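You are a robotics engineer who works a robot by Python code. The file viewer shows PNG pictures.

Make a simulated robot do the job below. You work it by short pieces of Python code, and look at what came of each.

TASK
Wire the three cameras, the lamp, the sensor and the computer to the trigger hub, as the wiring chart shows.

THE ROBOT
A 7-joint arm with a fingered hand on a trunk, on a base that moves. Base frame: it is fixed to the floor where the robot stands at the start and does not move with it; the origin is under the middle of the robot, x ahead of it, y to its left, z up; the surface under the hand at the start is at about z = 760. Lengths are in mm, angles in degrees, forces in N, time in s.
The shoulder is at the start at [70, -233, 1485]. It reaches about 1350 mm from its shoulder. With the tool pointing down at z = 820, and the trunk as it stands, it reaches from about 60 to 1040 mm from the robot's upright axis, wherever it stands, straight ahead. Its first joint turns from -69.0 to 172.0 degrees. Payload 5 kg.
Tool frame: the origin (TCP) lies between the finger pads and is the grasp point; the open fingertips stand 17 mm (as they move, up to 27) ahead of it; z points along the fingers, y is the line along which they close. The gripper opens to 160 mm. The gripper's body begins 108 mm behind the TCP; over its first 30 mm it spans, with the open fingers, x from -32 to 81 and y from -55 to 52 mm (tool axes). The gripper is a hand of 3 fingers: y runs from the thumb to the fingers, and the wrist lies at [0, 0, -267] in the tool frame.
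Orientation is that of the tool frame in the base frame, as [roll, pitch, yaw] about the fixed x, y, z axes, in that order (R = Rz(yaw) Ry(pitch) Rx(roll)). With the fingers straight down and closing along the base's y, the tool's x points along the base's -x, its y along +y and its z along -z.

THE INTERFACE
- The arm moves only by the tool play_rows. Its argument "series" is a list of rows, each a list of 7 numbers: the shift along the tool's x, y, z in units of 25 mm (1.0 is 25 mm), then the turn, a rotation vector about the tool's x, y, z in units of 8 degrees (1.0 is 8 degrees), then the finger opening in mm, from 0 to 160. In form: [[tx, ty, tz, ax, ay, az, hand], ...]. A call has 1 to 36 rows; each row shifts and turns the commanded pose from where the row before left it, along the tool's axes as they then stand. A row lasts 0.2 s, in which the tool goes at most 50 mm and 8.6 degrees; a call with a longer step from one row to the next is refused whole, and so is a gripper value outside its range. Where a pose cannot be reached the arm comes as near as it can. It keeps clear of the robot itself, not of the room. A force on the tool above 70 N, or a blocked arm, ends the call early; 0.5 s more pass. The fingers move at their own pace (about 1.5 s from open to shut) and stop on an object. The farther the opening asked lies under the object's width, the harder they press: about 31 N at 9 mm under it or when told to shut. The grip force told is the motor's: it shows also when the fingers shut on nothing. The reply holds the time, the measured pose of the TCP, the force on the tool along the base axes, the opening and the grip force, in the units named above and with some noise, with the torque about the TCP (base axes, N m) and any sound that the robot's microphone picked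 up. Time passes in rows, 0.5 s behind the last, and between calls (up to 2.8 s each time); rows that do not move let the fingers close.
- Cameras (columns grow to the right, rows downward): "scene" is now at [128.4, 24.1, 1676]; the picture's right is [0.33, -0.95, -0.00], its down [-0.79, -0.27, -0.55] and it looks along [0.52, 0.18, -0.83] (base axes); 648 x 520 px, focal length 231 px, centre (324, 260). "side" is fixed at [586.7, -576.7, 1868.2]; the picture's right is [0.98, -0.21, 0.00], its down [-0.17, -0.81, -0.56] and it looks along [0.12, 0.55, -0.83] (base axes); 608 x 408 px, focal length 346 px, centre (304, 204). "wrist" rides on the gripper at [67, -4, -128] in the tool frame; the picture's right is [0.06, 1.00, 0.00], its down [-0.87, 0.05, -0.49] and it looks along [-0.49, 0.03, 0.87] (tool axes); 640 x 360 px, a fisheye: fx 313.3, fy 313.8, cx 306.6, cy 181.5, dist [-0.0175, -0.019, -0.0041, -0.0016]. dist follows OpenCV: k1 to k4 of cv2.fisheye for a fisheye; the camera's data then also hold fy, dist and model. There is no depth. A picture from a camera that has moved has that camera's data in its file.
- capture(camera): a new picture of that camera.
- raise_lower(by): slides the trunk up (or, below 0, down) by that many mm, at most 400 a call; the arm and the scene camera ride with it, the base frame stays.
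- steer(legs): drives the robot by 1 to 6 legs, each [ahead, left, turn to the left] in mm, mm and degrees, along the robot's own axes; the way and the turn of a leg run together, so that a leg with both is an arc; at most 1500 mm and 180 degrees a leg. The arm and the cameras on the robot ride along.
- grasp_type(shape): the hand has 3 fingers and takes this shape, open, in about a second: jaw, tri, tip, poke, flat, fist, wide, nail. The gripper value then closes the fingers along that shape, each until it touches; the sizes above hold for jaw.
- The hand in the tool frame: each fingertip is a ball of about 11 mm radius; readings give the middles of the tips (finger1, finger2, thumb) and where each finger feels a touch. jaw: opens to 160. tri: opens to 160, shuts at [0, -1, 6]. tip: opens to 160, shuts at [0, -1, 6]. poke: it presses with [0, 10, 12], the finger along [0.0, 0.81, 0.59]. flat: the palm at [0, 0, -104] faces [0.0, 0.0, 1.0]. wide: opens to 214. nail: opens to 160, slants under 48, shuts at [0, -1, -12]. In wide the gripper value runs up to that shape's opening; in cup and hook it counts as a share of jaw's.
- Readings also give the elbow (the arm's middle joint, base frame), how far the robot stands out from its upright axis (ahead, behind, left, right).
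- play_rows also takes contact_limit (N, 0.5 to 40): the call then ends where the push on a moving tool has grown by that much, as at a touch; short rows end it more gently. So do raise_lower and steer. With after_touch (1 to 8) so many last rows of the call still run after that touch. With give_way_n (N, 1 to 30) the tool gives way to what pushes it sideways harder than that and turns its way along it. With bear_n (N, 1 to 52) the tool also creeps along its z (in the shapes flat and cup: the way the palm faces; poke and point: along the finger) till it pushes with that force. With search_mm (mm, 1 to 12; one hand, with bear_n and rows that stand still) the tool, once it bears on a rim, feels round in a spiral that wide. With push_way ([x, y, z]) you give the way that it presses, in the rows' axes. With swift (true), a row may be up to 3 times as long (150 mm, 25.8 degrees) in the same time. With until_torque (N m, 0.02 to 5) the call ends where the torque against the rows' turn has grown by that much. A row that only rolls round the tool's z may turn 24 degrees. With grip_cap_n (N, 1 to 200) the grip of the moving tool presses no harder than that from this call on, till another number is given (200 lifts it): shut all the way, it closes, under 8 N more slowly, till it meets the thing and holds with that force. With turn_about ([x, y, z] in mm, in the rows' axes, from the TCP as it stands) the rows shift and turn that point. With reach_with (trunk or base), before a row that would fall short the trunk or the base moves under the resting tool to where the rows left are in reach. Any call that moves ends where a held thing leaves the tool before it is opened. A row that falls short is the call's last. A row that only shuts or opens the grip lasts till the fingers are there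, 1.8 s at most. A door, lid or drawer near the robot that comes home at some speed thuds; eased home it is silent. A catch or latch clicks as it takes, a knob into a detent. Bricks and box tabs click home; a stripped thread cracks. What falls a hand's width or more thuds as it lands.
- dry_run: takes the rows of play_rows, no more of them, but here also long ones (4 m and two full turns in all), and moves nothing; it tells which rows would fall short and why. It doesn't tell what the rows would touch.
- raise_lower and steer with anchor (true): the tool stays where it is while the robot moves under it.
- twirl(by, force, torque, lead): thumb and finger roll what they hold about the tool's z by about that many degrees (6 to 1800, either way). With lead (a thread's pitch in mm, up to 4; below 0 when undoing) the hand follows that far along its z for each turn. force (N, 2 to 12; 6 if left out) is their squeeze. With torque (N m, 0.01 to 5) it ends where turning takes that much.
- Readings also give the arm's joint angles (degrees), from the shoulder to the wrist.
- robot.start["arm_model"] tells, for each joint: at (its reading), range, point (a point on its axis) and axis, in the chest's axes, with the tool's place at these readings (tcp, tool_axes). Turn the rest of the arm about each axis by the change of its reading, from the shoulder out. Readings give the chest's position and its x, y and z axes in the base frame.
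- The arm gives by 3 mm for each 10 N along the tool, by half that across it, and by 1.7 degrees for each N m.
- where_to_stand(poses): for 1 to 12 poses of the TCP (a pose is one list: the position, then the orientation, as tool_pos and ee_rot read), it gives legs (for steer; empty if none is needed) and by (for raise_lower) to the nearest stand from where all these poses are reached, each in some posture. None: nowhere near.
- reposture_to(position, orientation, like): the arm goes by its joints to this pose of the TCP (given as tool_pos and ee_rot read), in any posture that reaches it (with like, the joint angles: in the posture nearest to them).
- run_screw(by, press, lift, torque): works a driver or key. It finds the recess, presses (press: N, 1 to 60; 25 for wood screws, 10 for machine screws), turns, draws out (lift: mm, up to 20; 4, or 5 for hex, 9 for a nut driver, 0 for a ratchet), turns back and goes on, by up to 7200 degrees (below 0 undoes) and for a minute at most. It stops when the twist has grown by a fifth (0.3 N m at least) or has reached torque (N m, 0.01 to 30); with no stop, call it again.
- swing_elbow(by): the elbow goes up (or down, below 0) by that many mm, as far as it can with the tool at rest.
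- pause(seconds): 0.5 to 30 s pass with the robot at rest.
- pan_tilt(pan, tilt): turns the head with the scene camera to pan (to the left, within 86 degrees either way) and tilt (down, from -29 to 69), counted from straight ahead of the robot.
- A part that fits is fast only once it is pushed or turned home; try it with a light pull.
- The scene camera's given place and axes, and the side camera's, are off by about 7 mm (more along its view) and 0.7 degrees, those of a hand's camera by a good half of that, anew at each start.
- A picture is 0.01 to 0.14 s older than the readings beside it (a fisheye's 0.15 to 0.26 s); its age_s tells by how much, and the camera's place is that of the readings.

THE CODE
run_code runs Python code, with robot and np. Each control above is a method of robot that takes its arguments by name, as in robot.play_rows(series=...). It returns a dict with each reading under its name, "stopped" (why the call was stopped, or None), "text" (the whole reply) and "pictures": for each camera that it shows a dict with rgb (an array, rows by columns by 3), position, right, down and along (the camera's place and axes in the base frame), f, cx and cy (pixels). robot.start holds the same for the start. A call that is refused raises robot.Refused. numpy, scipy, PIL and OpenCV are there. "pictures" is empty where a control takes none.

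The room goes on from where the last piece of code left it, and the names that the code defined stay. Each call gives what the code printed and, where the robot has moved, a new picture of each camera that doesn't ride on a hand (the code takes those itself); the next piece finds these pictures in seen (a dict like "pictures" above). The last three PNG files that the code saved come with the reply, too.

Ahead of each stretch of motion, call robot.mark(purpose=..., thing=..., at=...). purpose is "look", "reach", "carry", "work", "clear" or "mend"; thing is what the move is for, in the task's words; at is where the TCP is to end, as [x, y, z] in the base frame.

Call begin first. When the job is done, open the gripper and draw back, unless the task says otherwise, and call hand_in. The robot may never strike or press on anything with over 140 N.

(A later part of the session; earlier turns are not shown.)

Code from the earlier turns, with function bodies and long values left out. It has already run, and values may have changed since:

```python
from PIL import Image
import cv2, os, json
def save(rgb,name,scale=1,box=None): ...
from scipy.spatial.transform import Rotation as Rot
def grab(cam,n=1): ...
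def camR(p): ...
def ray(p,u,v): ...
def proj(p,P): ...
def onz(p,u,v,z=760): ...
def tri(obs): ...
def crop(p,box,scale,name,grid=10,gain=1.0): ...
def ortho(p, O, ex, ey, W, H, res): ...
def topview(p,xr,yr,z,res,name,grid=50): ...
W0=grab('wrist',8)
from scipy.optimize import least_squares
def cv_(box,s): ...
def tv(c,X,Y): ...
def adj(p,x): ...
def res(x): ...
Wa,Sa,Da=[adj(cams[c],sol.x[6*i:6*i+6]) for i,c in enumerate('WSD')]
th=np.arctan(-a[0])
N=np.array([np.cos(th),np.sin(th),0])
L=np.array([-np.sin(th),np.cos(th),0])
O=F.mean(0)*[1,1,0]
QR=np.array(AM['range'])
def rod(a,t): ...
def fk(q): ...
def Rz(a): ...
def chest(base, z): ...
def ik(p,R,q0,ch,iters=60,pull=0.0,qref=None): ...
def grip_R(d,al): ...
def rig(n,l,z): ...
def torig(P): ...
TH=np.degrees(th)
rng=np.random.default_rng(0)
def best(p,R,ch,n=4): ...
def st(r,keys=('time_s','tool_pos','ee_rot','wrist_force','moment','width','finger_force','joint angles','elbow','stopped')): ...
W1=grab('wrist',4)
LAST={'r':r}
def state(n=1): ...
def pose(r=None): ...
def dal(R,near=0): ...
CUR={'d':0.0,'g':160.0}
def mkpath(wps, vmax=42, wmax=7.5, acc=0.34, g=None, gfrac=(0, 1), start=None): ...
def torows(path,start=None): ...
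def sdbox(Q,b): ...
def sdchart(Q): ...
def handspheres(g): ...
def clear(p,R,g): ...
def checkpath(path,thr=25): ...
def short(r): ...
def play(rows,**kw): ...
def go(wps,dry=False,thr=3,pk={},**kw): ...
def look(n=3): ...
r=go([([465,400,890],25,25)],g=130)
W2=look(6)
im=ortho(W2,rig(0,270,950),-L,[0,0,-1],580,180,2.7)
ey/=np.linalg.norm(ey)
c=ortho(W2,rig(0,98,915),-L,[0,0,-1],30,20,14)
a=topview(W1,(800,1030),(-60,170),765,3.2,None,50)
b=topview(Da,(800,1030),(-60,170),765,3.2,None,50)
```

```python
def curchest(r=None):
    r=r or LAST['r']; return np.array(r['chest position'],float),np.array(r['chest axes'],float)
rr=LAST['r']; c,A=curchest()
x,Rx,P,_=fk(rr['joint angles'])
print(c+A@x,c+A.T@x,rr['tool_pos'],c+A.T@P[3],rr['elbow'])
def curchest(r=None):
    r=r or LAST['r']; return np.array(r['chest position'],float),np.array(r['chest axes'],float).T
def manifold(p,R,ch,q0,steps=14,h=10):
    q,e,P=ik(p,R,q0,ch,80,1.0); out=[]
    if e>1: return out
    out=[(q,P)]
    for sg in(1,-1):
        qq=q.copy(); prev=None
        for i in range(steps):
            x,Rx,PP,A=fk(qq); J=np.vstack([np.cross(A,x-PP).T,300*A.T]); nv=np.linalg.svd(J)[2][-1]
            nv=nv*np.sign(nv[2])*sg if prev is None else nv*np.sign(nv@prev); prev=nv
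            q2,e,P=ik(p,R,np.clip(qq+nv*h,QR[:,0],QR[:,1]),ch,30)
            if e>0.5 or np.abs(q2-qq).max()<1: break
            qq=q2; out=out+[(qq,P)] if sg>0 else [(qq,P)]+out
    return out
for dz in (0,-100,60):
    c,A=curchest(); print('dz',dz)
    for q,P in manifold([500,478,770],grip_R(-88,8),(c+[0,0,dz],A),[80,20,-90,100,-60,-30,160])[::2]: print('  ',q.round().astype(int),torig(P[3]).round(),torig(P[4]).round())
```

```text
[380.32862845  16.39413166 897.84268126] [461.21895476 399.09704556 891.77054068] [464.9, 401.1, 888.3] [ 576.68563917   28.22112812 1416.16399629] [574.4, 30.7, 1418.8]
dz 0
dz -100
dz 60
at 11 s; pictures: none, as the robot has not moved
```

```python
def allsol(p,R,ch,n=25):
    S=[]
    for i in range(n):
        s=rng.uniform(QR[:,0]*0.8,QR[:,1]*0.8); s[0]=rng.uniform(20,110); s[2]=rng.uniform(-130,-20); s[3]=rng.uniform(50,130)
        q,e,P=ik(p,R,s,ch,45)
        if e<1: S.append((q,P))
    return sorted(S,key=lambda t:t[1][3,2])
c,A=curchest()
for nm,dv in (('here',[0,0,0]),('down100',[0,0,-100]),('left120',L*120),('back80',-N*80)):
    print(nm)
    S=allsol([500,478,770],grip_R(-88,8),(c+dv,A),40)
    for q,P in S[::max(1,len(S)//8)]: print('  ',q.round().astype(int),torig(P[3]).round(),torig(P[4]).round())
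```

```text
here
   [   6   -3  -15   99  -22 -112   54] [-559.  -57.  931.] [-154.   48. 1010.]
   [   9    5  -28   99    7 -111   37] [-536. -126.  934.] [-166.   71. 1008.]
   [  10    7  -32   99   17 -111   31] [-523. -147.  939.] [-168.   79. 1007.]
   [  83   15 -127   96  -60  -10 -172] [-114. -217. 1390.] [ -62.  113. 1126.]
   [  89    9 -139   97  -49   -4 -166] [ -98. -164. 1448.] [ -71.  115. 1127.]
   [  93    4 -147   98  -41   -1 -162] [ -93. -118. 1483.] [ -76.  116. 1127.]
   [  93    4 -147   98  -41   -1 -162] [ -93. -118. 1483.] [ -76.  116. 1127.]
   [  93    4 -147   98  -41   -1 -162] [ -93. -118. 1483.] [ -76.  116. 1127.]
   [  93    4 -147   98  -41   -1 -162] [ -93. -118. 1483.] [ -76.  116. 1127.]
down100
   [  77   23 -105  102  -81  -15 -172] [-142. -285. 1253.] [ -54.  111. 1124.]
   [  90   18 -124  104  -65   -6 -167] [-112. -239. 1359.] [ -67.  115. 1127.]
   [  95   14 -132  105  -57   -3 -165] [-104. -206. 1405.] [ -73.  116. 1127.]
   [  97   12 -135  105  -54   -2 -163] [-102. -191. 1421.] [ -75.  116. 1127.]
   [  99   10 -139  105  -50    0 -162] [-101. -169. 1443.] [ -78.  116. 1127.]
   [ 103    5 -146  106  -42    2 -159] [-102. -129. 1476.] [ -82.  116. 1128.]
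   [ 103    4 -147  106  -41    3 -158] [-102. -118. 1483.] [ -82.  116. 1128.]
   [ 103    4 -147  106  -41    3 -158] [-102. -118. 1483.] [ -83.  116. 1128.]
   [ 103    4 -147  106  -40    3 -158] [-102. -118. 1483.] [ -83.  116. 1128.]
   [ 103    4 -147  106  -40    3 -158] [-102. -118. 1483.] [ -83.  116. 1128.]
left120
   [   6  -11   10  100  -54 -115   60] [-559.  127.  939.] [-147.   42. 1005.]
   [   9   15  -29  102   33 -112   13] [-538. -101.  948.] [-170.  107. 1002.]
   [ 59  34 -89  96 -84 -29 170] [-243. -262. 1231.] [ -38.   93. 1117.]
   [ 59  34 -89  96 -84 -29 170] [-243. -262. 1231.] [ -38.   93. 1117.]
   [ 61  34 -93  97 -82 -27 171] [-233. -262. 1247.] [ -40.   95. 1118.]
   [  93   17 -147  101  -42   -5 -172] [-112. -121. 1479.] [ -69.  114. 1127.]
   [  93   17 -147  101  -42   -5 -172] [-112. -120. 1479.] [ -69.  114. 1127.]
   [  93   17 -147  101  -42   -5 -172] [-112. -120. 1479.] [ -69.  114. 1127.]
back80
   [  14   -1  -18   90  -11 -109   46] [-562.  -70.  949.] [-162.   58. 1013.]
   [  16    3  -27   90   13 -109   31] [-547. -109.  954.] [-170.   81. 1010.]
   [  20    7  -37   88   35 -110   16] [-519. -140.  966.] [-171.  102. 1005.]
   [ 62  20 -90  80 -84 -26 169] [-258. -255. 1232.] [ -42.   95. 1119.]
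   [ 62  20 -90  80 -84 -26 169] [-258. -255. 1232.] [ -42.   95. 1119.]
   [ 66  20 -96  81 -81 -22 170] [-246. -253. 1256.] [ -47.   98. 1121.]
   [  70   19 -103   82  -76  -18  172] [-231. -247. 1288.] [ -52.  103. 1124.]
   [  93    3 -147   88  -41    6 -168] [-173. -110. 1477.] [ -88.  117. 1127.]
   [  93    3 -147   88  -41    6 -168] [-173. -110. 1477.] [ -88.  117. 1127.]
at 11 s; pictures: none, as the robot has not moved
```

```python
def track(p1,d1,a1,ch,q0=None,p0=None,d0=25,a0=20,n=8,pull=1.0):
    # follow from a neutral pose, as rows would
    if q0 is None:
        p0=rig(-150,0,950); q0,e,P=ik(p0,grip_R(d0,a0),[75,33,-105,110,-65,-40,70],ch,60,pull)
    q=q0
    for k in np.linspace(0,1,n+1)[1:]:
        q,e,P=ik(p0+(np.asarray(p1)-p0)*k,grip_R(d0+(d1-d0)*k,a0+(a1-a0)*k),q,ch,20 if k<1 else 70,pull)
    return q,e,P
poses={'hubL':(rig(-20,140,810),TH,30),'comp':(rig(-20,-259,810),TH,8),'lamp':(rig(-20,220,905),TH,25),'sensF':(rig(-20,-259,905),TH+180,-8),
'blue':([500,478,770],-88,8),'y1':([330,595,770],-80,25),'y1F':([330,595,770],100,-35),'y2':([400,450,770],158,25),'y3':([955,45,770],-75,25),'w1':([855,-5,770],-100,25),'w2':([725,128,770],175,25),'red':([880,350,770],-80,25),'purp':([825,445,770],-70,15)}
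print('          ',' '.join(f'{k:>6}' for k in poses))
for t,b in ((350,0),(500,0),(500,100),(600,0),(600,100),(700,50)):
  for z in (1485,):
    ch=chest((*(L*t-N*b)[:2],20),z); row=[]
    for k,(p,d,al) in poses.items():
        q,e,P=track(p,d,al,ch); m=np.minimum(q-QR[:,0],QR[:,1]-q)
        row.append(f' e{e:4.0f}' if e>1 else f'{m.min():3.0f}/j{m.argmin()+1}')
    print(f'{t:4d}{b:4d} ',' '.join(row))
```

```text
hubL   comp   lamp  sensF   blue     y1    y1F     y2     y3     w1     w2    red   purp
 350   0   19/j5  23/j5  15/j5  20/j5  e  31  e 142   1/j5  23/j5  18/j5   5/j5  16/j5  11/j5   7/j5
 500   0   32/j5  25/j5  17/j5  19/j7   2/j7  e 133   4/j5  21/j5  22/j4  25/j4  10/j3  19/j5  10/j5
 500 100   34/j5  24/j5  19/j5  17/j7   9/j5  e  68   3/j5  21/j5  e  71  e  30  e 181  e  29  23/j4
 600   0   34/j4  26/j5  19/j5   9/j7  10/j5  e 111   5/j5  21/j5  e  34  15/j4  e  98  27/j4  12/j5
 600 100   38/j5  25/j5  22/j5   9/j7  10/j5  e  48   4/j5  20/j5  e 115  e  80  e 209  e  45  21/j4
 700  50   40/j4  26/j5  24/j5   1/j7  12/j5  e  45   5/j5  19/j5  e 130  e  98  e 214  e  25  25/j4
at 11 s; pictures: none, as the robot has not moved
```

```python
print(torig(onz(seen['scene'],195,343,0)).round(),torig(onz(seen['scene'],286,326,0)).round())
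robot.mark(purpose='reach',thing='blue link cable',at=[500,483,815])
r=robot.steer(legs=[[0,215,0]],anchor=True); LAST['r']=r; short(r); print(r['robot x, y, heading'])
go([([497,483,820],-87,8),([510,483,768],-87,8)],g=36,dry=True)
```

```text
[-499. 1160.    0.] [-185.  600.    0.]
t15.6 pos[466.2 399.1 888.3] rig[-151.9    5.7  888.3] d25.0 al25.2 roll-0.1 F(n,l,z)[ 0.8 -1.   0.2] M[0.01, 0.0, 0.01] w128.9 ff0.0 q[  87   65 -130  128  -33  -44   37] el[ 366  -43 1446] 
[-187.6, 528.4, 19.5]
near: {'rig': (15, 18)}
19 rows (not run)
every row is in reach
fingertips at the last pose, as now bent (base frame): [[581.0, 502.0, 761.0], [583.0, 472.0, 765.0], [430.0, 479.0, 765.0]]
at 16 s; pictures: scene, side
```

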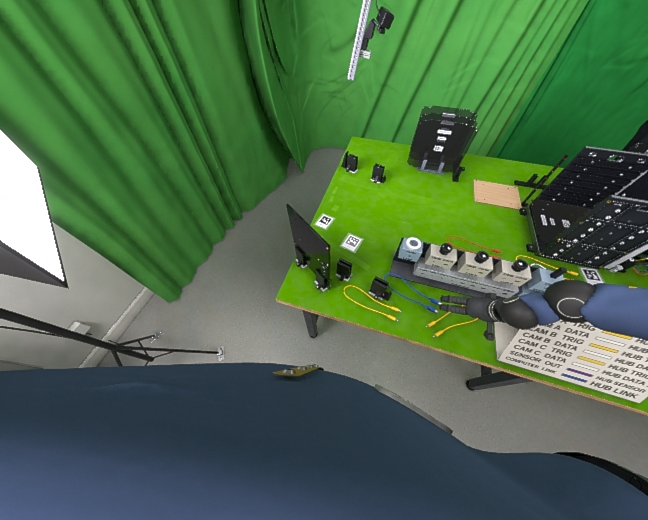

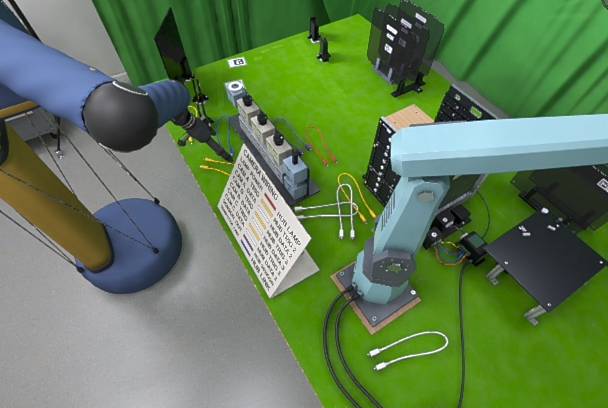

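```python
r=go([([497,483,820],-87,8)],g=36)
print(r['fingertips'])
W3=look(4); save(W3['rgb'],'a.png',2)
crop(seen['scene'],(380,230,540,350),6,'b.png',0) if False else None
s=grab('scene',3); crop(s,(370,220,530,350),6,'b.png',0,1.5)
```

```text
t20.3 pos[493.3 483.  822.3] rig[-97.6  75.2 822.3] d-86.9 al8.0 roll-0.2 F(n,l,z)[-0.2 -0.2 -0.1] M[0.0, 0.0, 0.02] w35.6 ff0.1 q[  76   42 -109  105  -73  -19  170] el[ 471  150 1366] 
   > joints allow a turn about the tool's z of: [0.0, -350.0]
[[14.6, 28.8, -12.2], [-14.7, 28.7, -11.9], [0.0, -29.7, -12.8]]
at 20 s; pictures: scene, side, a.png, b.png
```

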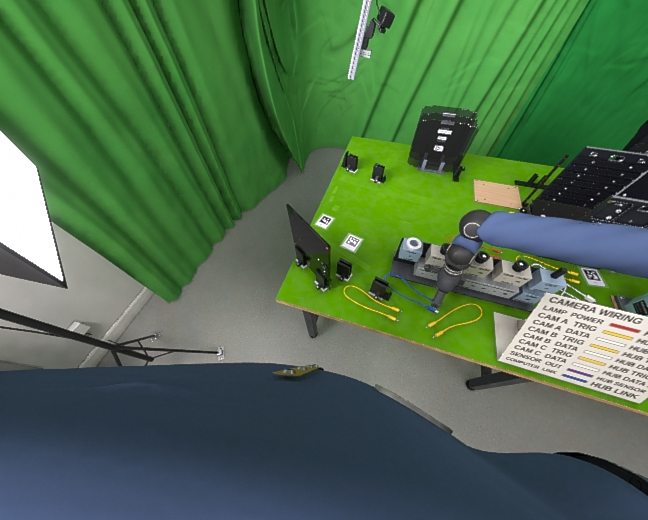

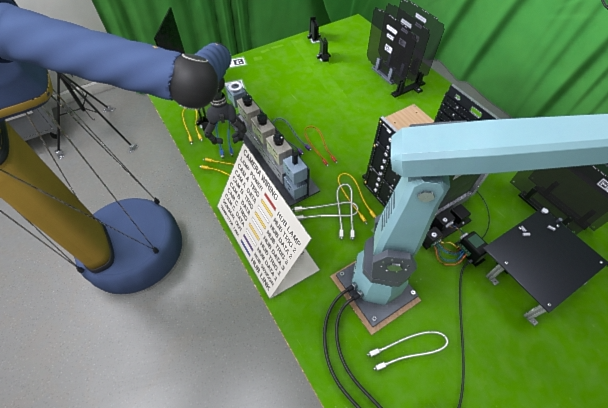

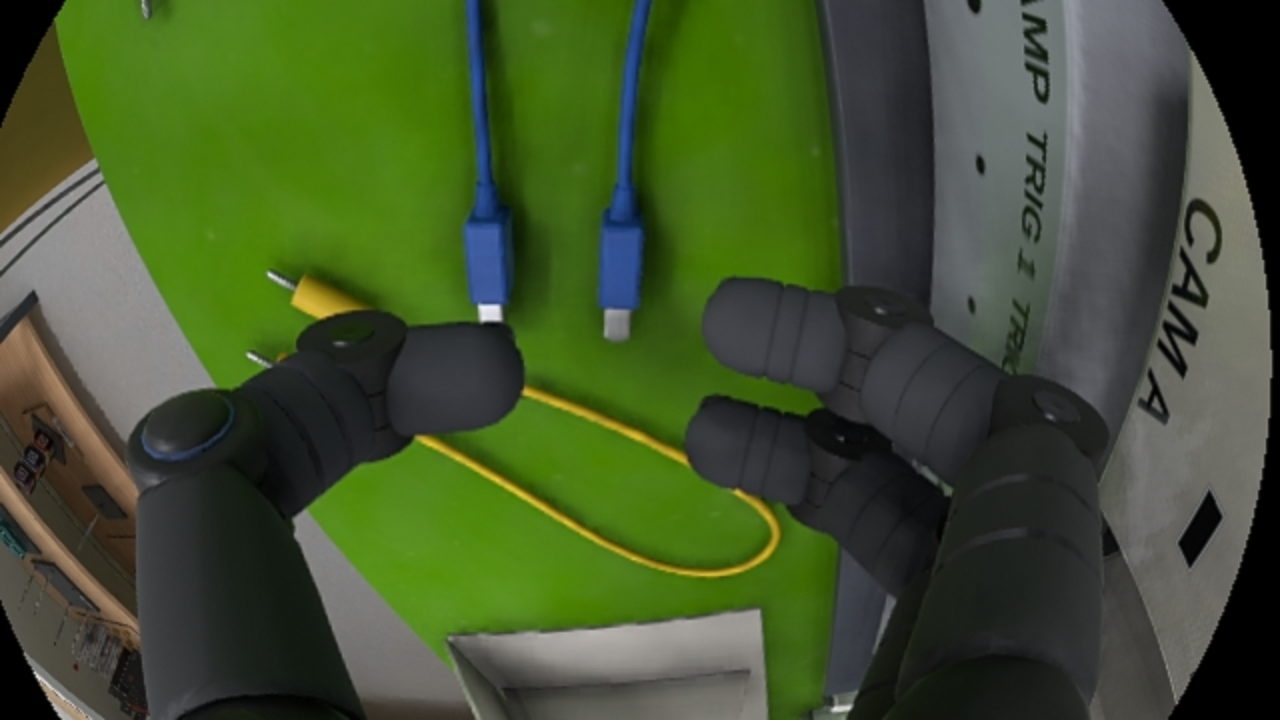

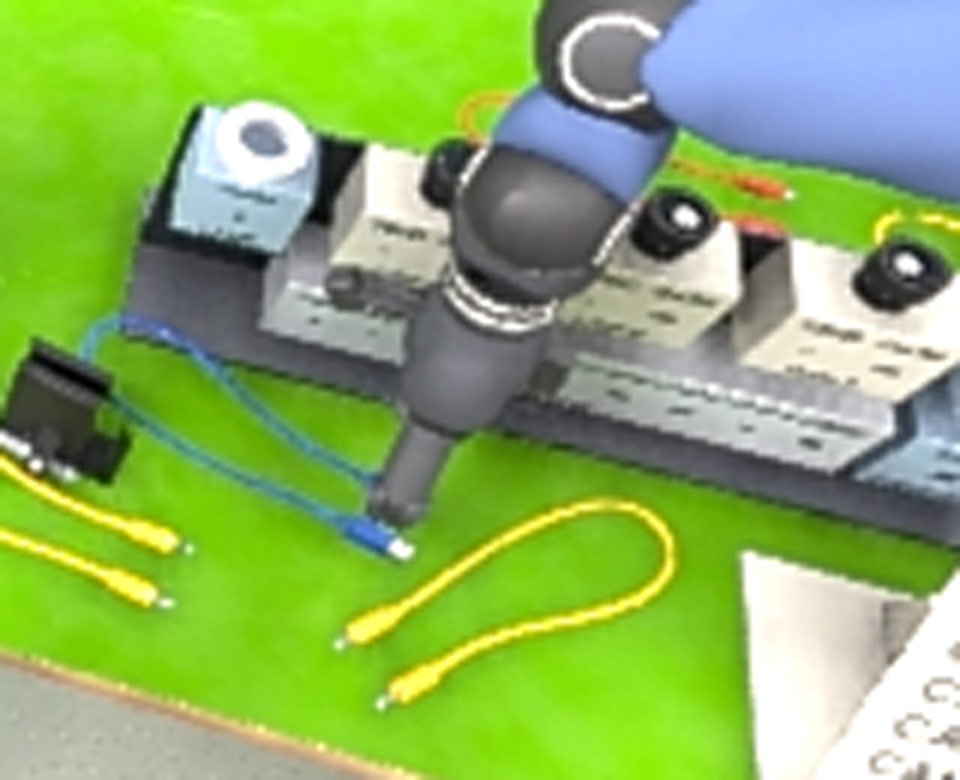

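```python
# nominal camera-in-tool from paired readings
def camtool(p,r):
    t,R=pose(r); return R.T@(p['position']-t),R.T@camR(p)
print(camtool(W0,robot.start)[0],camtool(W3,r)[0]); CT0,CR0=camtool(W0,robot.start)
CT0=(CT0+camtool(W3,r)[0])/2
def toolpose(p):
    R=camR(p)@CR0.T; return p['position']-R@CT0,R
CAL=np.zeros(6)
def cal(p,x=None):
    x=CAL if x is None else x
    if 'tool' not in p: p['tool']=toolpose(p)
    t,R=p['tool']; q=dict(p); Rc=R@Rot.from_rotvec(np.radians(x[3:])).as_matrix()@CR0
    q['position']=t+R@(CT0+x[:3]); q['right'],q['down'],q['along']=Rc.T; return q
SOCK={'hLAMP':(140.5,810.4),'hT1':(100.5,810.4),'hT2':(60.5,810.4),'hT3':(20.5,810.4),'hD1':(-19.5,810.4),'hD2':(-59.5,810.4),'hD3':(-99.5,810.4),'hSEN':(-139.5,810.4),'hLINK':(-179.5,810.4),'COMP':(-258,810.4),
'LAMP':(220,905.4),'AT':(127.6,905.4),'AD':(83.4,905.4),'BT':(2.6,905.4),'BD':(-41.5,905.4),'CT':(-122.4,905.4),'CD':(-166.5,905.4),'SEN':(-258,905.4)}
def findsock(p,k,win=(13,9),res=5):
    l,z=SOCK[k]; q=cal(p)
    uv=proj(q,rig(0,l,z))
    if not(8<uv[0]<632 and 8<uv[1]<352): return None
    im=ortho(q,rig(0,l+win[0],z+win[1]),-L,[0,0,-1],2*win[0],2*win[1],res).astype(float); g=im.mean(2)
    b=np.r_[g[0],g[-1],g[:,0],g[:,-1]]; bg=np.median(b); lo=g.min()
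    if bg<55 or lo>0.72*bg: return None
    m=(g<(bg+lo)/2).astype(np.uint8); n,lab,stt,cen=cv2.connectedComponentsWithStats(m)
    ok=[i for i in range(1,n) if stt[i,0]>0 and stt[i,1]>0 and stt[i,0]+stt[i,2]<g.shape[1] and stt[i,1]+stt[i,3]<g.shape[0]]
    if not ok: return None
    i=max(ok,key=lambda i:stt[i,4]); mm=cv2.dilate((lab==i).astype(np.uint8),np.ones((7,7)))
    w=np.clip((bg*0.9-g)/(bg*0.9-lo),0,0.8)*mm; yy,xx=np.mgrid[:g.shape[0],:g.shape[1]]
    cx,cy=(w*xx).sum()/w.sum(),(w*yy).sum()/w.sum()
    ll,zz=l+win[0]-cx/res,z+win[1]-cy/res
    return proj(q,rig(0,ll,zz)),(ll-l,zz-z),(stt[i,2]/res,stt[i,3]/res)
for nm,p in(('W1',W1),('W2',W2),('W3',W3)):
    for k in SOCK:
        f=findsock(p,k)
        if f: print(nm,k,np.round(f[1],1),f[2])
def over(p,name,tips=None,pts=[],box=(180,60,440,260),s=4,gain=1.3,circ=True):
    q=cal(p); t,R=q['tool']; x0,y0,x1,y1=box
    im=np.ascontiguousarray(cv2.resize(np.clip(p['rgb']*gain,0,255).astype(np.uint8)[y0:y1,x0:x1],None,fx=s,fy=s,interpolation=cv2.INTER_CUBIC))
    def px(P): u=proj(q,P); return (int(round((u[0]-x0+.5)*s-.5)),int(round((u[1]-y0+.5)*s-.5)))
    for f in (tips if tips is not None else []):
        P=t+R@np.array(f); cv2.circle(im,px(P),int(313*np.arcsin(11/np.linalg.norm(P-q['position']))*s),(255,0,255),1)
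    for P in pts:
        P=np.array(P)
        if P.ndim==1: cv2.drawMarker(im,px(P),(255,0,0),0,10,1)
        else:
            for a,b in zip(P[:-1],P[1:]): cv2.line(im,px(a),px(b),(255,0,255),1)
    if name: Image.fromarray(im).save(name)
    return im
over(W3,'a.png',r['fingertips'])
q=cal(W3); t,R=q['tool']
for nm,uv,xx in(('f1 dip',(440,153),26),('f1 pip',(527,203),28),('th dip',(176,166),12),('th pip',(94,212),14)):
    d_=R.T@ray(q,*uv); o=R.T@(q['position']-t); print(nm,(o+d_*(xx-o[0])/d_[0]).round())
```

```text
[  65.5   -5.8 -127.1] [  67.09272839   -2.09986442 -126.25975751]
W1 hLAMP [ 0.5 -3. ] (np.float64(6.4), np.float64(9.8))
W1 hT1 [ 0.1 -3.3] (np.float64(5.0), np.float64(8.6))
W1 hT2 [-0.3 -2.9] (np.float64(5.0), np.float64(8.6))
W1 hD1 [-0.9 -3.9] (np.float64(13.6), np.float64(9.6))
W1 LAMP [-0.  -0.4] (np.float64(6.8), np.float64(8.0))
W1 AD [-0.7 -1.2] (np.float64(13.4), np.float64(6.6))
W1 BT [-0.6 -2.2] (np.float64(4.2), np.float64(5.6))
W1 BD [-0.7 -2.2] (np.float64(13.4), np.float64(7.6))
W1 CT [-1.1 -2.9] (np.float64(4.2), np.float64(6.0))
W1 CD [-1.4 -3.1] (np.float64(14.0), np.float64(6.8))
W1 SEN [-3.2 -3.7] (np.float64(10.2), np.float64(6.4))
W2 hLAMP [ 0.3 -0.4] (np.float64(6.2), np.float64(6.2))
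W2 hT1 [ 0.1 -0.3] (np.float64(4.4), np.float64(4.0))
W2 hT2 [-0.  -0.1] (np.float64(4.2), np.float64(4.4))
W2 hT3 [-0.  0.] (np.float64(4.4), np.float64(4.0))
W2 hD1 [0.1 0.1] (np.float64(13.2), np.float64(5.6))
W2 hD2 [0.2 0.3] (np.float64(13.2), np.float64(5.6))
W2 hD3 [0.5 0.4] (np.float64(13.2), np.float64(5.8))
W2 COMP [1.  0.9] (np.float64(12.6), np.float64(9.2))
W2 AT [ 0.1 -0.1] (np.float64(4.2), np.float64(4.4))
W2 AD [ 0.1 -0.1] (np.float64(13.6), np.float64(5.8))
W2 BT [-0.1  0. ] (np.float64(4.4), np.float64(4.2))
W2 BD [0.1 0. ] (np.float64(13.2), np.float64(5.8))
W2 SEN [1.  0.2] (np.float64(9.4), np.float64(3.6))
W3 hT1 [-1.8 -1.9] (np.float64(4.4), np.float64(4.4))
W3 hT2 [-3. -2.] (np.float64(4.6), np.float64(4.4))
W3 AD [-2.6  0.9] (np.float64(13.8), np.float64(5.8))
f1 dip [ 26.  48. -28.]
f1 pip [ 28.  64. -64.]
th dip [ 12. -52. -23.]
th pip [ 14. -67. -61.]
at 20 s; pictures: a.png
```

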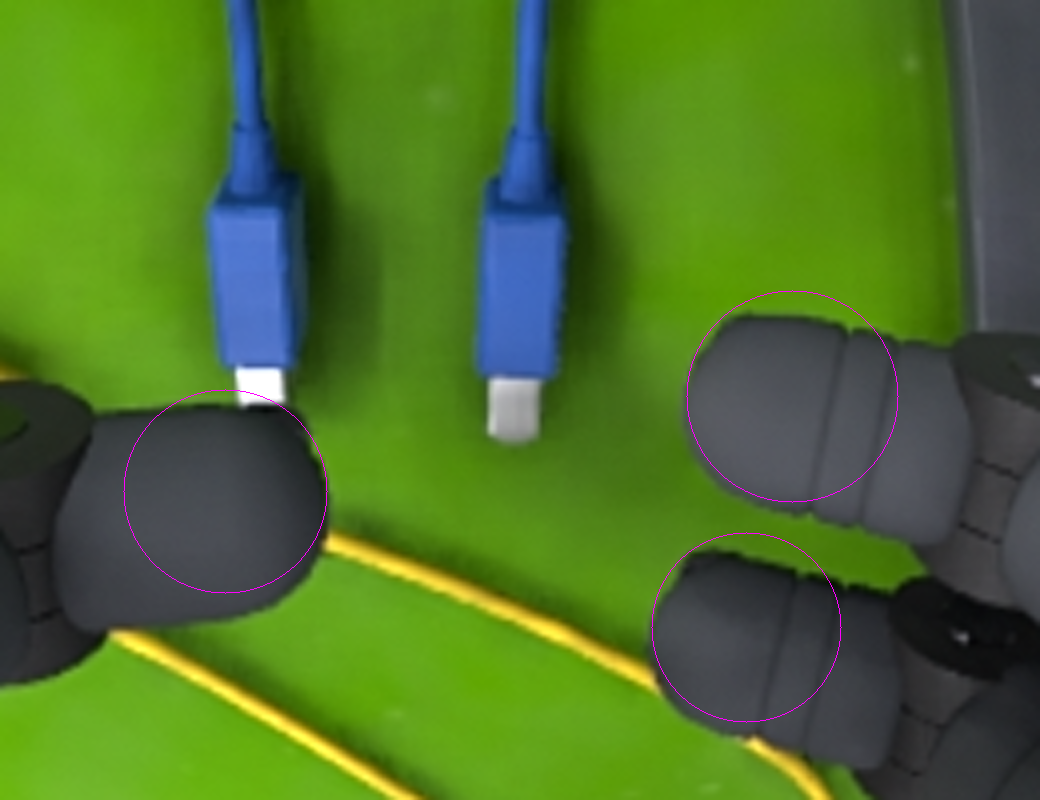

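```python
for i in range(3):
    r=robot.pause(seconds=0.5); LAST['r']=r; p=robot.capture(camera='wrist')['pictures']['wrist']
    a,b=camtool(p,r); print(r['tool_pos'],r['ee_rot'],p['position'],a.round(1),np.degrees(Rot.from_matrix(b@CR0.T).as_rotvec()).round(2),r['joint angles'])
print(W3['position'],CR0.T.round(4))
```

```text
[493.3, 482.9, 822.1] [-179.7, 8.0, 93.1] [487.2 566.7 937.8] [  67.1   -2.2 -126.3] [ 0.07 -0.16  0.11] [75.7, 42.0, -108.9, 104.8, -73.1, -19.0, 169.8]
[493.3, 482.9, 822.2] [-179.7, 8.0, 93.1] [487.1 566.7 937.8] [  67.1   -2.3 -126.2] [ 0.07 -0.16  0.11] [75.7, 42.0, -108.9, 104.8, -73.1, -19.0, 169.8]
[493.2, 482.9, 822.2] [-179.7, 8.0, 93.1] [487.1 566.8 937.8] [  67.2   -2.2 -126.2] [ 0.07 -0.16  0.11] [75.7, 41.9, -108.9, 104.8, -73.1, -19.0, 169.8]
[487.1 566.8 938. ] [[ 0.0645  0.9979 -0.0012]
 [-0.8697  0.0556 -0.4905]
 [-0.4894  0.0327  0.8714]]
at 22 s; pictures: scene, side
```

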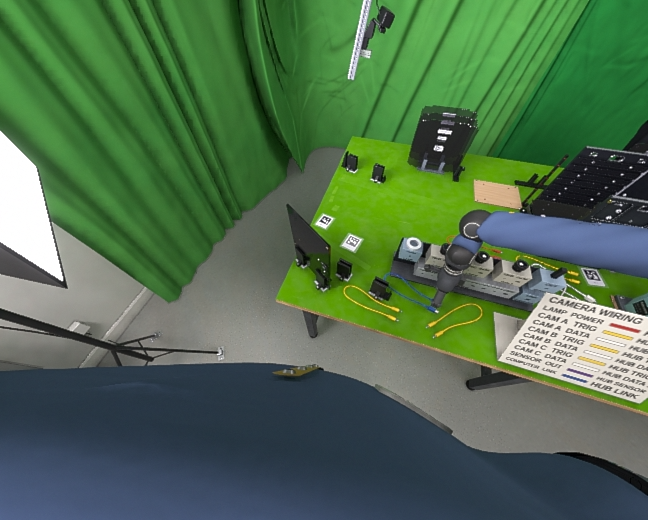

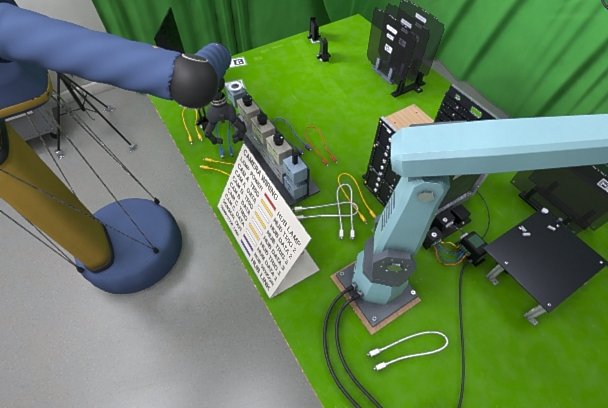

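```python
CT0=np.array([67.,-4,-128])
for p in (W0,W1,W2,W3): p.pop('tool',None)
for p,t in((W0,robot.start['tool_pos']),(W1,[498.7,311.6,1178.7]),(W2,[464.9,401.1,888.3]),(W3,[493.3,482.9,822.2])): print((toolpose(p)[0]-t).round(1))
SOBS=[]
def addobs(p,keys=None,maxd=4.5):
    for k in (keys or SOCK):
        f=findsock(p,k)
        if f and np.hypot(*f[1])<maxd: SOBS.append((p,k,f[0]))
for p in (W0,W1,W2,W3): addobs(p,maxd=5.2)
cb=cv_((180,60),4)
FOBS=[(W3,[14.7,28.8,-12.1],cb(793,412)),(W3,[-14.7,28.8,-12.1],cb(746,644)),(W3,[0,-29.7,-12.8],cb(226,513))]
def bundle():
    global CAL,O,N,L,th,TH,SOCK
    keys=list(SOCK); views=list({id(p):p for p,_,_ in SOBS}.values()); vi={id(p):i for i,p in enumerate(views)}
    def lay(x):
        h,zl,zu,c,a,da,cp,la,se=x
        S={k:(h-40*i,zl) for i,k in enumerate(keys[:9])}; S['COMP']=(c,zl); S['SEN']=(se,zu); S['LAMP']=(la,zu)
        for i,n in enumerate('ABC'): S[n+'T']=(a-cp*i,zu); S[n+'D']=(a-cp*i-da,zu)
        return S
    l0=np.array([SOCK['hLAMP'][0],SOCK['hLAMP'][1],SOCK['AT'][1],SOCK['COMP'][0],SOCK['AT'][0],SOCK['AT'][0]-SOCK['AD'][0],SOCK['AT'][0]-SOCK['BT'][0],SOCK['LAMP'][0],SOCK['SEN'][0]])
    def res(x):
        t2=th+np.radians(x[7]); N2=np.array([np.cos(t2),np.sin(t2),0]); L2=np.array([-N2[1],N2[0],0]); S=lay(x[8:17]); V=x[17:].reshape(-1,3)
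        cs=[cal(p,x[:6]) for p in views]; r=[x[:3]/3,x[3:6]/0.4,V.ravel()/0.6,(x[8:17]-l0)/10]
        for p,k,uv in SOBS:
            i=vi[id(p)]; r.append((proj(cs[i],O+N*x[6]+L2*S[k][0]+[0,0,S[k][1]]+V[i])-uv)/0.3)
        for p,f,uv in FOBS:
            q=cal(p,x[:6]); t,R=q['tool']; r.append((proj(q,t+R@np.array(f))-uv)/1.2)
        return np.concatenate(r)
    s=least_squares(res,np.r_[CAL,0,0,l0,np.zeros(3*len(views))],loss='soft_l1'); x=s.x
    CAL=x[:6]; O=O+N*x[6]; th+=np.radians(x[7]); TH=np.degrees(th); N=np.array([np.cos(th),np.sin(th),0]); L=np.array([-N[1],N[0],0]); S=lay(x[8:17]); SOCK={k:S[k] for k in keys}
    print('CAL',CAL.round(2),'dn',x[6].round(2),'TH',round(TH,2),'lay',x[8:17].round(1),'rms',np.sqrt(np.mean(s.fun**2)).round(2),len(SOBS)); print(x[17:].reshape(-1,3).round(1).tolist())
bundle()
a=topview(cal(W3),(470,530),(440,520),776,8,None,10); b=topview(cal(W2),(470,530),(440,520),776,8,None,10)
Image.fromarray(np.hstack([a,b])).save('a.png')
```

```text
[ 1.5 -1.8 -0.9]
[ 0.4 -0.3 -1.7]
[ 0.9 -2.3  1.6]
[ 1.5 -0.3 -1.4]
CAL [ 2.07  0.12  1.64 -0.08 -0.26  0.08] dn -0.82 TH 19.94 lay [ 140.7  809.7  904.7 -257.   127.6   44.1  125.   220.7 -258.8] rms 0.63 41
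[[-0.0, -0.2, 0.2], [0.2, -0.5, -0.3], [0.4, 0.4, -0.5], [-1.0, 0.3, 0.8]]
at 22 s; pictures: a.png
```

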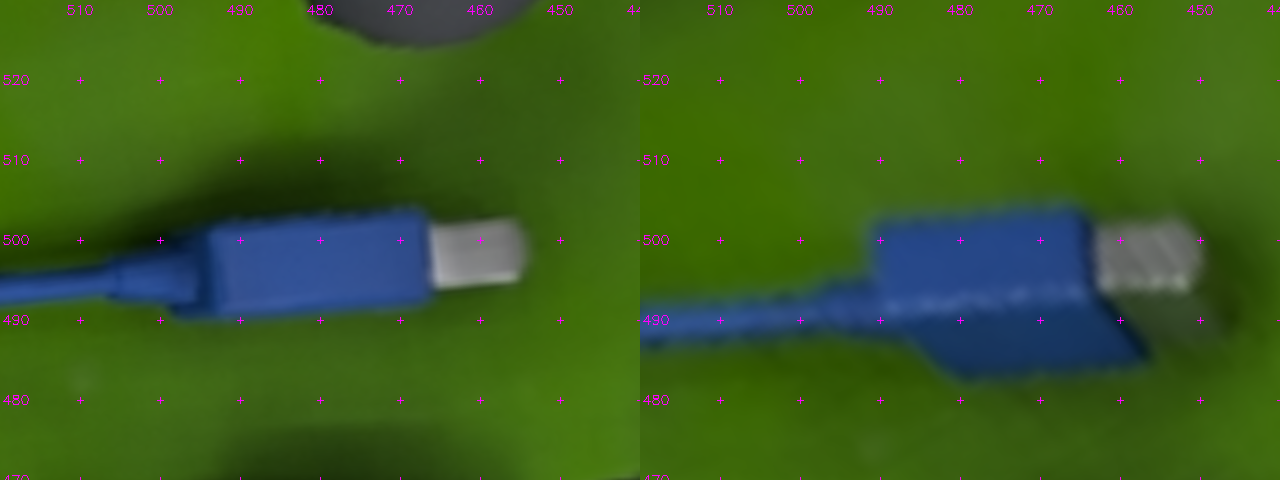

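```python
BIAS=np.zeros(3)
def rawpose(r=None):
    r=r or LAST['r']; return np.array(r['tool_pos'],float),Rot.from_euler('xyz',r['ee_rot'],degrees=True).as_matrix()
def pose(r=None):
    p,R=rawpose(r); return p+BIAS,R
def look(n=3):
    global BIAS
    p=grab('wrist',n); p['tool']=toolpose(p); BIAS=p['tool'][0]-rawpose()[0]; p['tips']=LAST['r'].get('fingertips'); return p
BIAS=toolpose(W3)[0]-rawpose()[0]
def lin(dv,n=1,g=None):
    p,R=pose(); g=CUR['g'] if g is None else g
    return [[*map(float,R.T@np.asarray(dv,float)/25/n),0,0,0,float(CUR['g']+(g-CUR['g'])*(i+1)/n)] for i in range(n)]
robot.mark(purpose='reach',thing='blue link cable plug',at=[486,465,775])
Rg=grip_R(-85.5,5); f1=np.array([14.7,14.3,-12.1])
tgt=np.array([500.0,479,774.5+11])-Rg@f1; print(tgt)
r=go([(tgt+[0,0,7],-85.5,5)],g=6); print(r['fingertips'])
W4=look(3); t,R=W4['tool']; print(BIAS,t+R@np.array(r['fingertips'][0]))
over(W4,'a.png',r['fingertips'])
```

```text
[486.97578374 462.22778207 774.72723357]
t22.9 pos[487.8 463.  780.8] rig[-109.    58.1  780.8] d-85.7 al5.0 roll0.3 F(n,l,z)[ 0.5 -0.7  1.1] M[-0.02, -0.01, 0.03] w9.3 ff6.1 q[  73   45 -110  104  -66  -22  164] el[ 458  122 1344] 
   > joints allow a turn about the tool's z of: [10.0, -340.0]
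[[14.9, 13.8, -10.5], [-14.7, 15.2, -11.1], [-0.2, -15.7, -12.6]]
[ 1.05782548 -0.93962062 -0.69045006] [499.8214278  479.12714467 790.66004055]
at 23 s; pictures: scene, side, a.png
```

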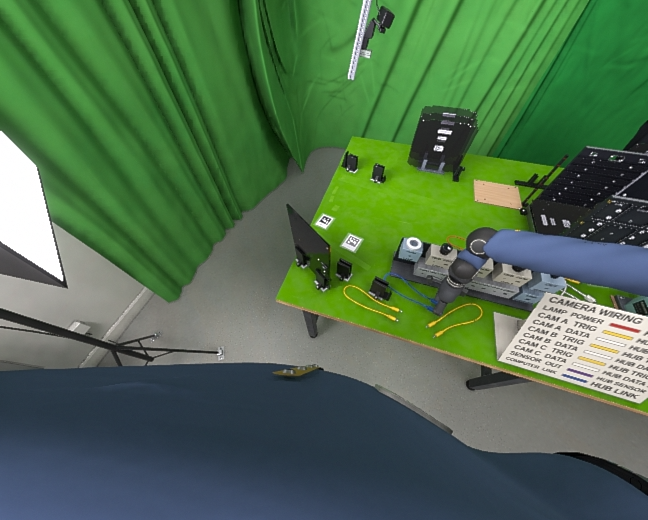

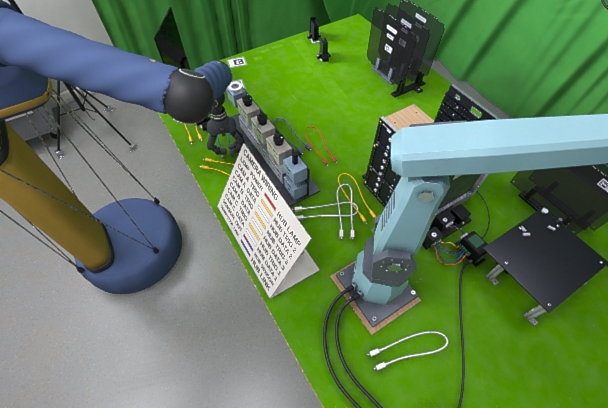

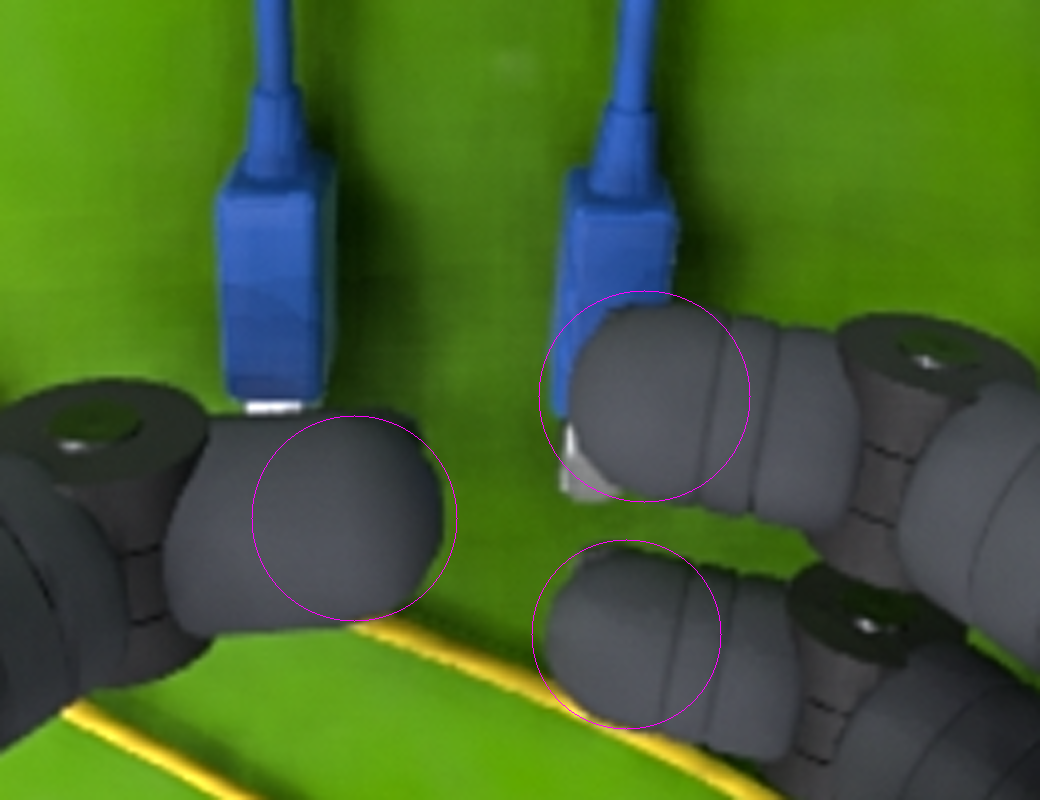

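```python
robot.mark(purpose='work',thing='blue link cable plug',at=[505,463,775])
r=play(lin([0,0,-9],9),contact_limit=2); print(r['fingertips']); print(r['text'])
W5=look(2); over(W5,'a.png',r['fingertips'],s=3)
```

```text
t25.1 pos[487.8 462.4 775.2] rig[-109.2   57.5  775.2] d-85.7 al4.9 roll0.3 F(n,l,z)[0.2 0.2 0.5] M[-0.02, -0.02, -0.01] w6.3 ff0.1 q[  72   45 -110  104  -66  -22  163] el[ 453  120 1343] STOP:stopped in row 9: the force on the tool changed by as much as was asked; the commanded pose now lies on the row's line, as far along as the tool got
   > joints allow a turn about the tool's z of: [10.0, -340.0]
   > stopped in row 9: the force on the tool changed by as much as was asked; the commanded pose now lies on the row's line, as far along as the tool got
[[15.4, 12.6, -11.1], [-15.1, 12.7, -10.6], [0.2, -15.0, -13.0]]
time_s: 25.1
tool_pos: [486.7, 463.3, 775.9]
ee_rot: [179.7, 4.9, 94.3]
wrist_force: [0.1, 0.2, 0.5]
moment: [-0.02, -0.02, -0.01]
width: 6.3
finger_force: 0.1
shape: nail
fingertips: [[15.4, 12.6, -11.1], [-15.1, 12.7, -10.6], [0.2, -15.0, -13.0]]
joint angles: [72.3, 44.7, -110.1, 103.9, -65.8, -21.7, 163.3]
elbow: [452.8, 119.8, 1343.4]
joints allow a turn about the tool's z of: [10.0, -340.0]
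trunk travel left (down, up): [-874.0, 66.0]
robot x, y, heading: [-187.5, 528.2, 19.5]
stands out: [729.0, 280.0, 280.0, 704.0]
chest position: [-183.2, 530.2, 1483.7]
chest axes: [[0.9423, 0.3348, -0.0042], [-0.3348, 0.9423, 0.0044], [0.0054, -0.0027, 1.0]]
head pan, tilt: [19.0, 56.4]
stopped in row 9: the force on the tool changed by as much as was asked; the commanded pose now lies on the row's line, as far along as the tool got
at 25 s; pictures: scene, side, a.png
```

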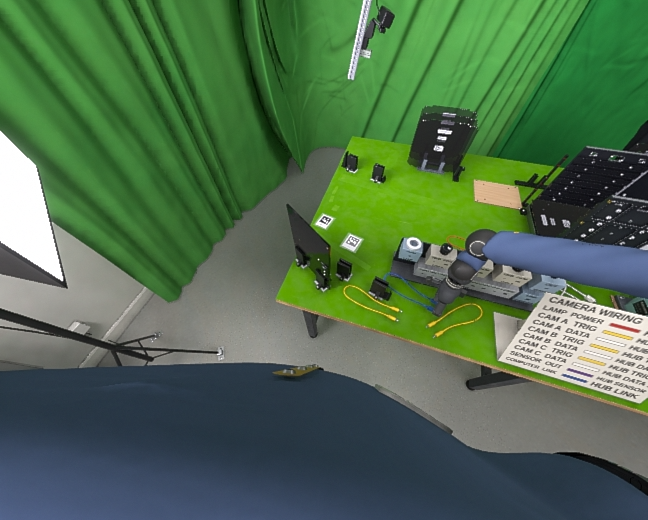

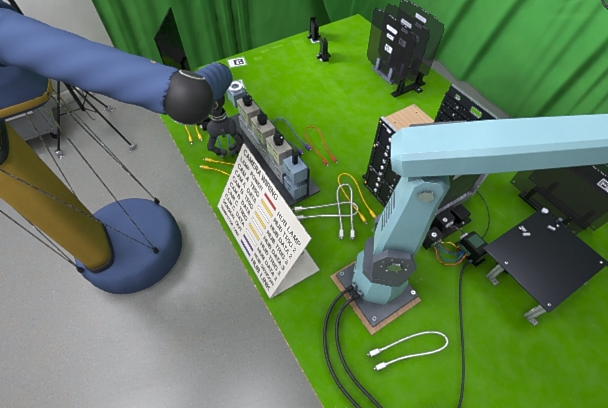

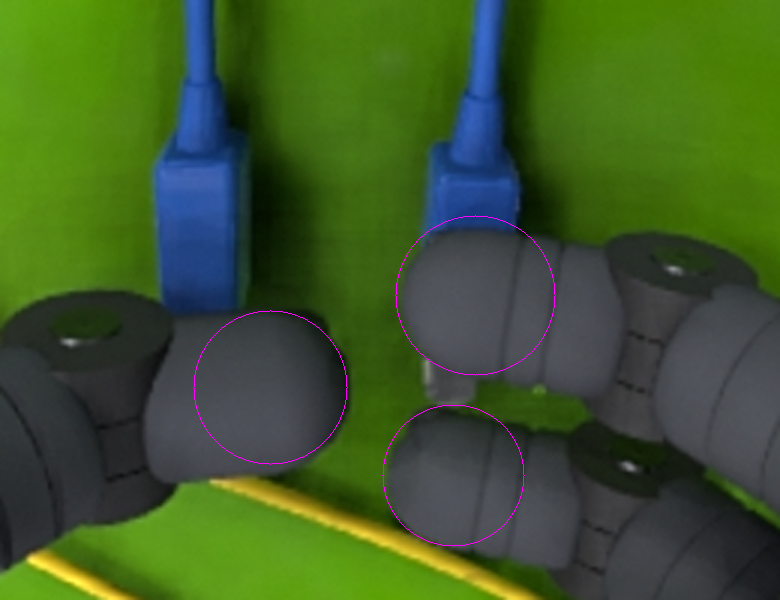

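```python
def seq(steps):
    # steps: list of (base-frame shift, rows, opening or None)
    p,R=pose(); g=CUR['g']; rows=[]
    for dv,n,g1 in steps:
        g1=g if g1 is None else g1
        rows+=[[*map(float,R.T@np.asarray(dv,float)/25/n),0,0,0,float(g+(g1-g)*(i+1)/n)] for i in range(n)]; g=g1
    return rows
Y=pose()[1][:,1]*[1,1,0]; Zv=np.array([0,0,1.])
r=play(seq([(-1.2*Zv+Y*1,1,None),(Y*18,6,None),(Y*4+Zv*6,2,28),(0*Y,1,28)]))
W6=look(2); over(W6,'a.png',r['fingertips'],s=3)
```

```text
t27.5 pos[509.1 464.9 780. ] rig[-88.4  52.6 780. ] d-85.7 al4.9 roll0.3 F(n,l,z)[-0.  -0.4  0.9] M[-0.04, -0.03, 0.03] w26.4 ff0.0 q[  73   44 -109  102  -66  -20  162] el[ 459  126 1348] 
   > joints allow a turn about the tool's z of: [10.0, -340.0]
at 27 s; pictures: scene, side, a.png
```

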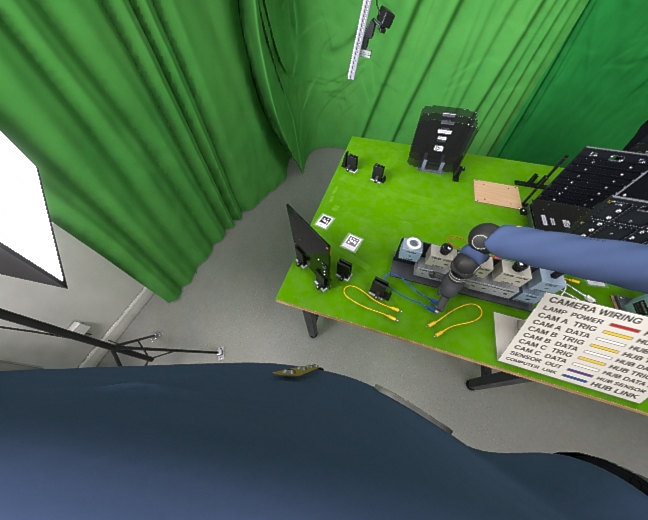

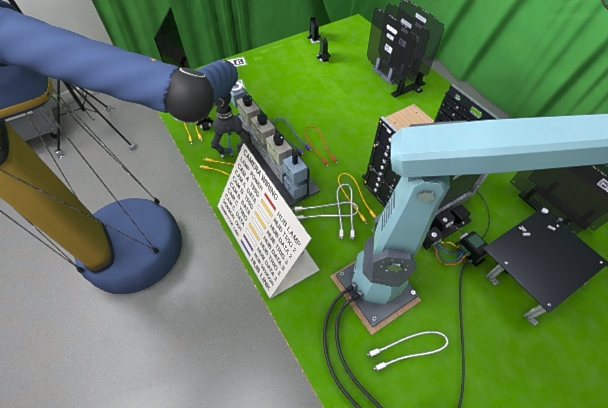

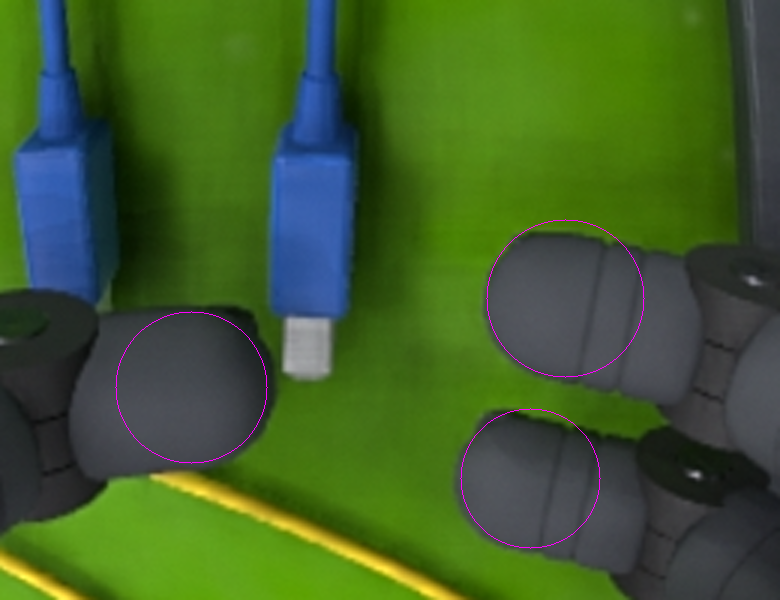

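```python
W6=look(3)
a=topview(cal(W4),(445,525),(450,560),774,6,None,10); b=topview(cal(W6),(445,525),(450,560),774,6,None,10)
Image.fromarray(np.hstack([a,b])).save('a.png')
```

```text
at 27 s; pictures: a.png
```

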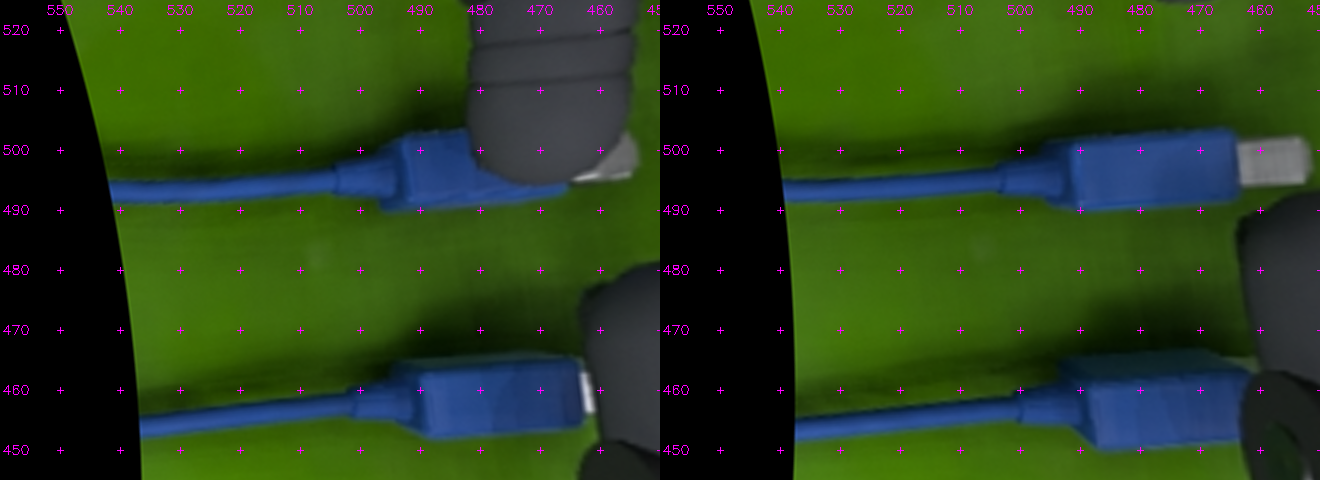

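```python
robot.mark(purpose='mend',thing='blue link cable plug',at=[503,464,775])
p,R=pose(); tgt=np.array([485.3,462.8,776.0])
r=play(seq([((tgt-p)*[.7,.7,.1],2,6),((tgt-p)*[.3,.3,.9],2,6)]))
r=play(seq([(0*Y,5,None),(Y*16,7,None),(0*Y,2,None)]),bear_n=3); print(r['fingertips'])
W7=look(2); over(W7,'a.png',r['fingertips'],s=3)
```

```text
t28.7 pos[484.4 463.2 775.7] rig[-112.1   59.4  775.7] d-85.7 al4.9 roll0.3 F(n,l,z)[ 0.2 -0.2  0.6] M[0.01, 0.03, 0.01] w5.1 ff0.2 q[  72   45 -109  104  -66  -22  163] el[ 453  123 1339] 
   > joints allow a turn about the tool's z of: [10.0, -340.0]
t32.0 pos[500.7 465.1 776.7] rig[-96.1  55.7 776.7] d-85.7 al5.0 roll0.3 F(n,l,z)[ 1.5 -0.8  2.6] M[0.05, -0.03, -0.02] w6.8 ff0.0 q[  72   44 -109  102  -66  -21  162] el[ 453  122 1340] 
   > mean force: [1.31, -0.3, 3.22]
   > touch: [[20.8, 8.7, -0.5], -, -]
   > joints allow a turn about the tool's z of: [10.0, -340.0]
[[15.2, 16.2, -9.6], [-14.9, 13.3, -11.5], [0.3, -15.5, -14.2]]
at 33 s; pictures: scene, side, a.png
```

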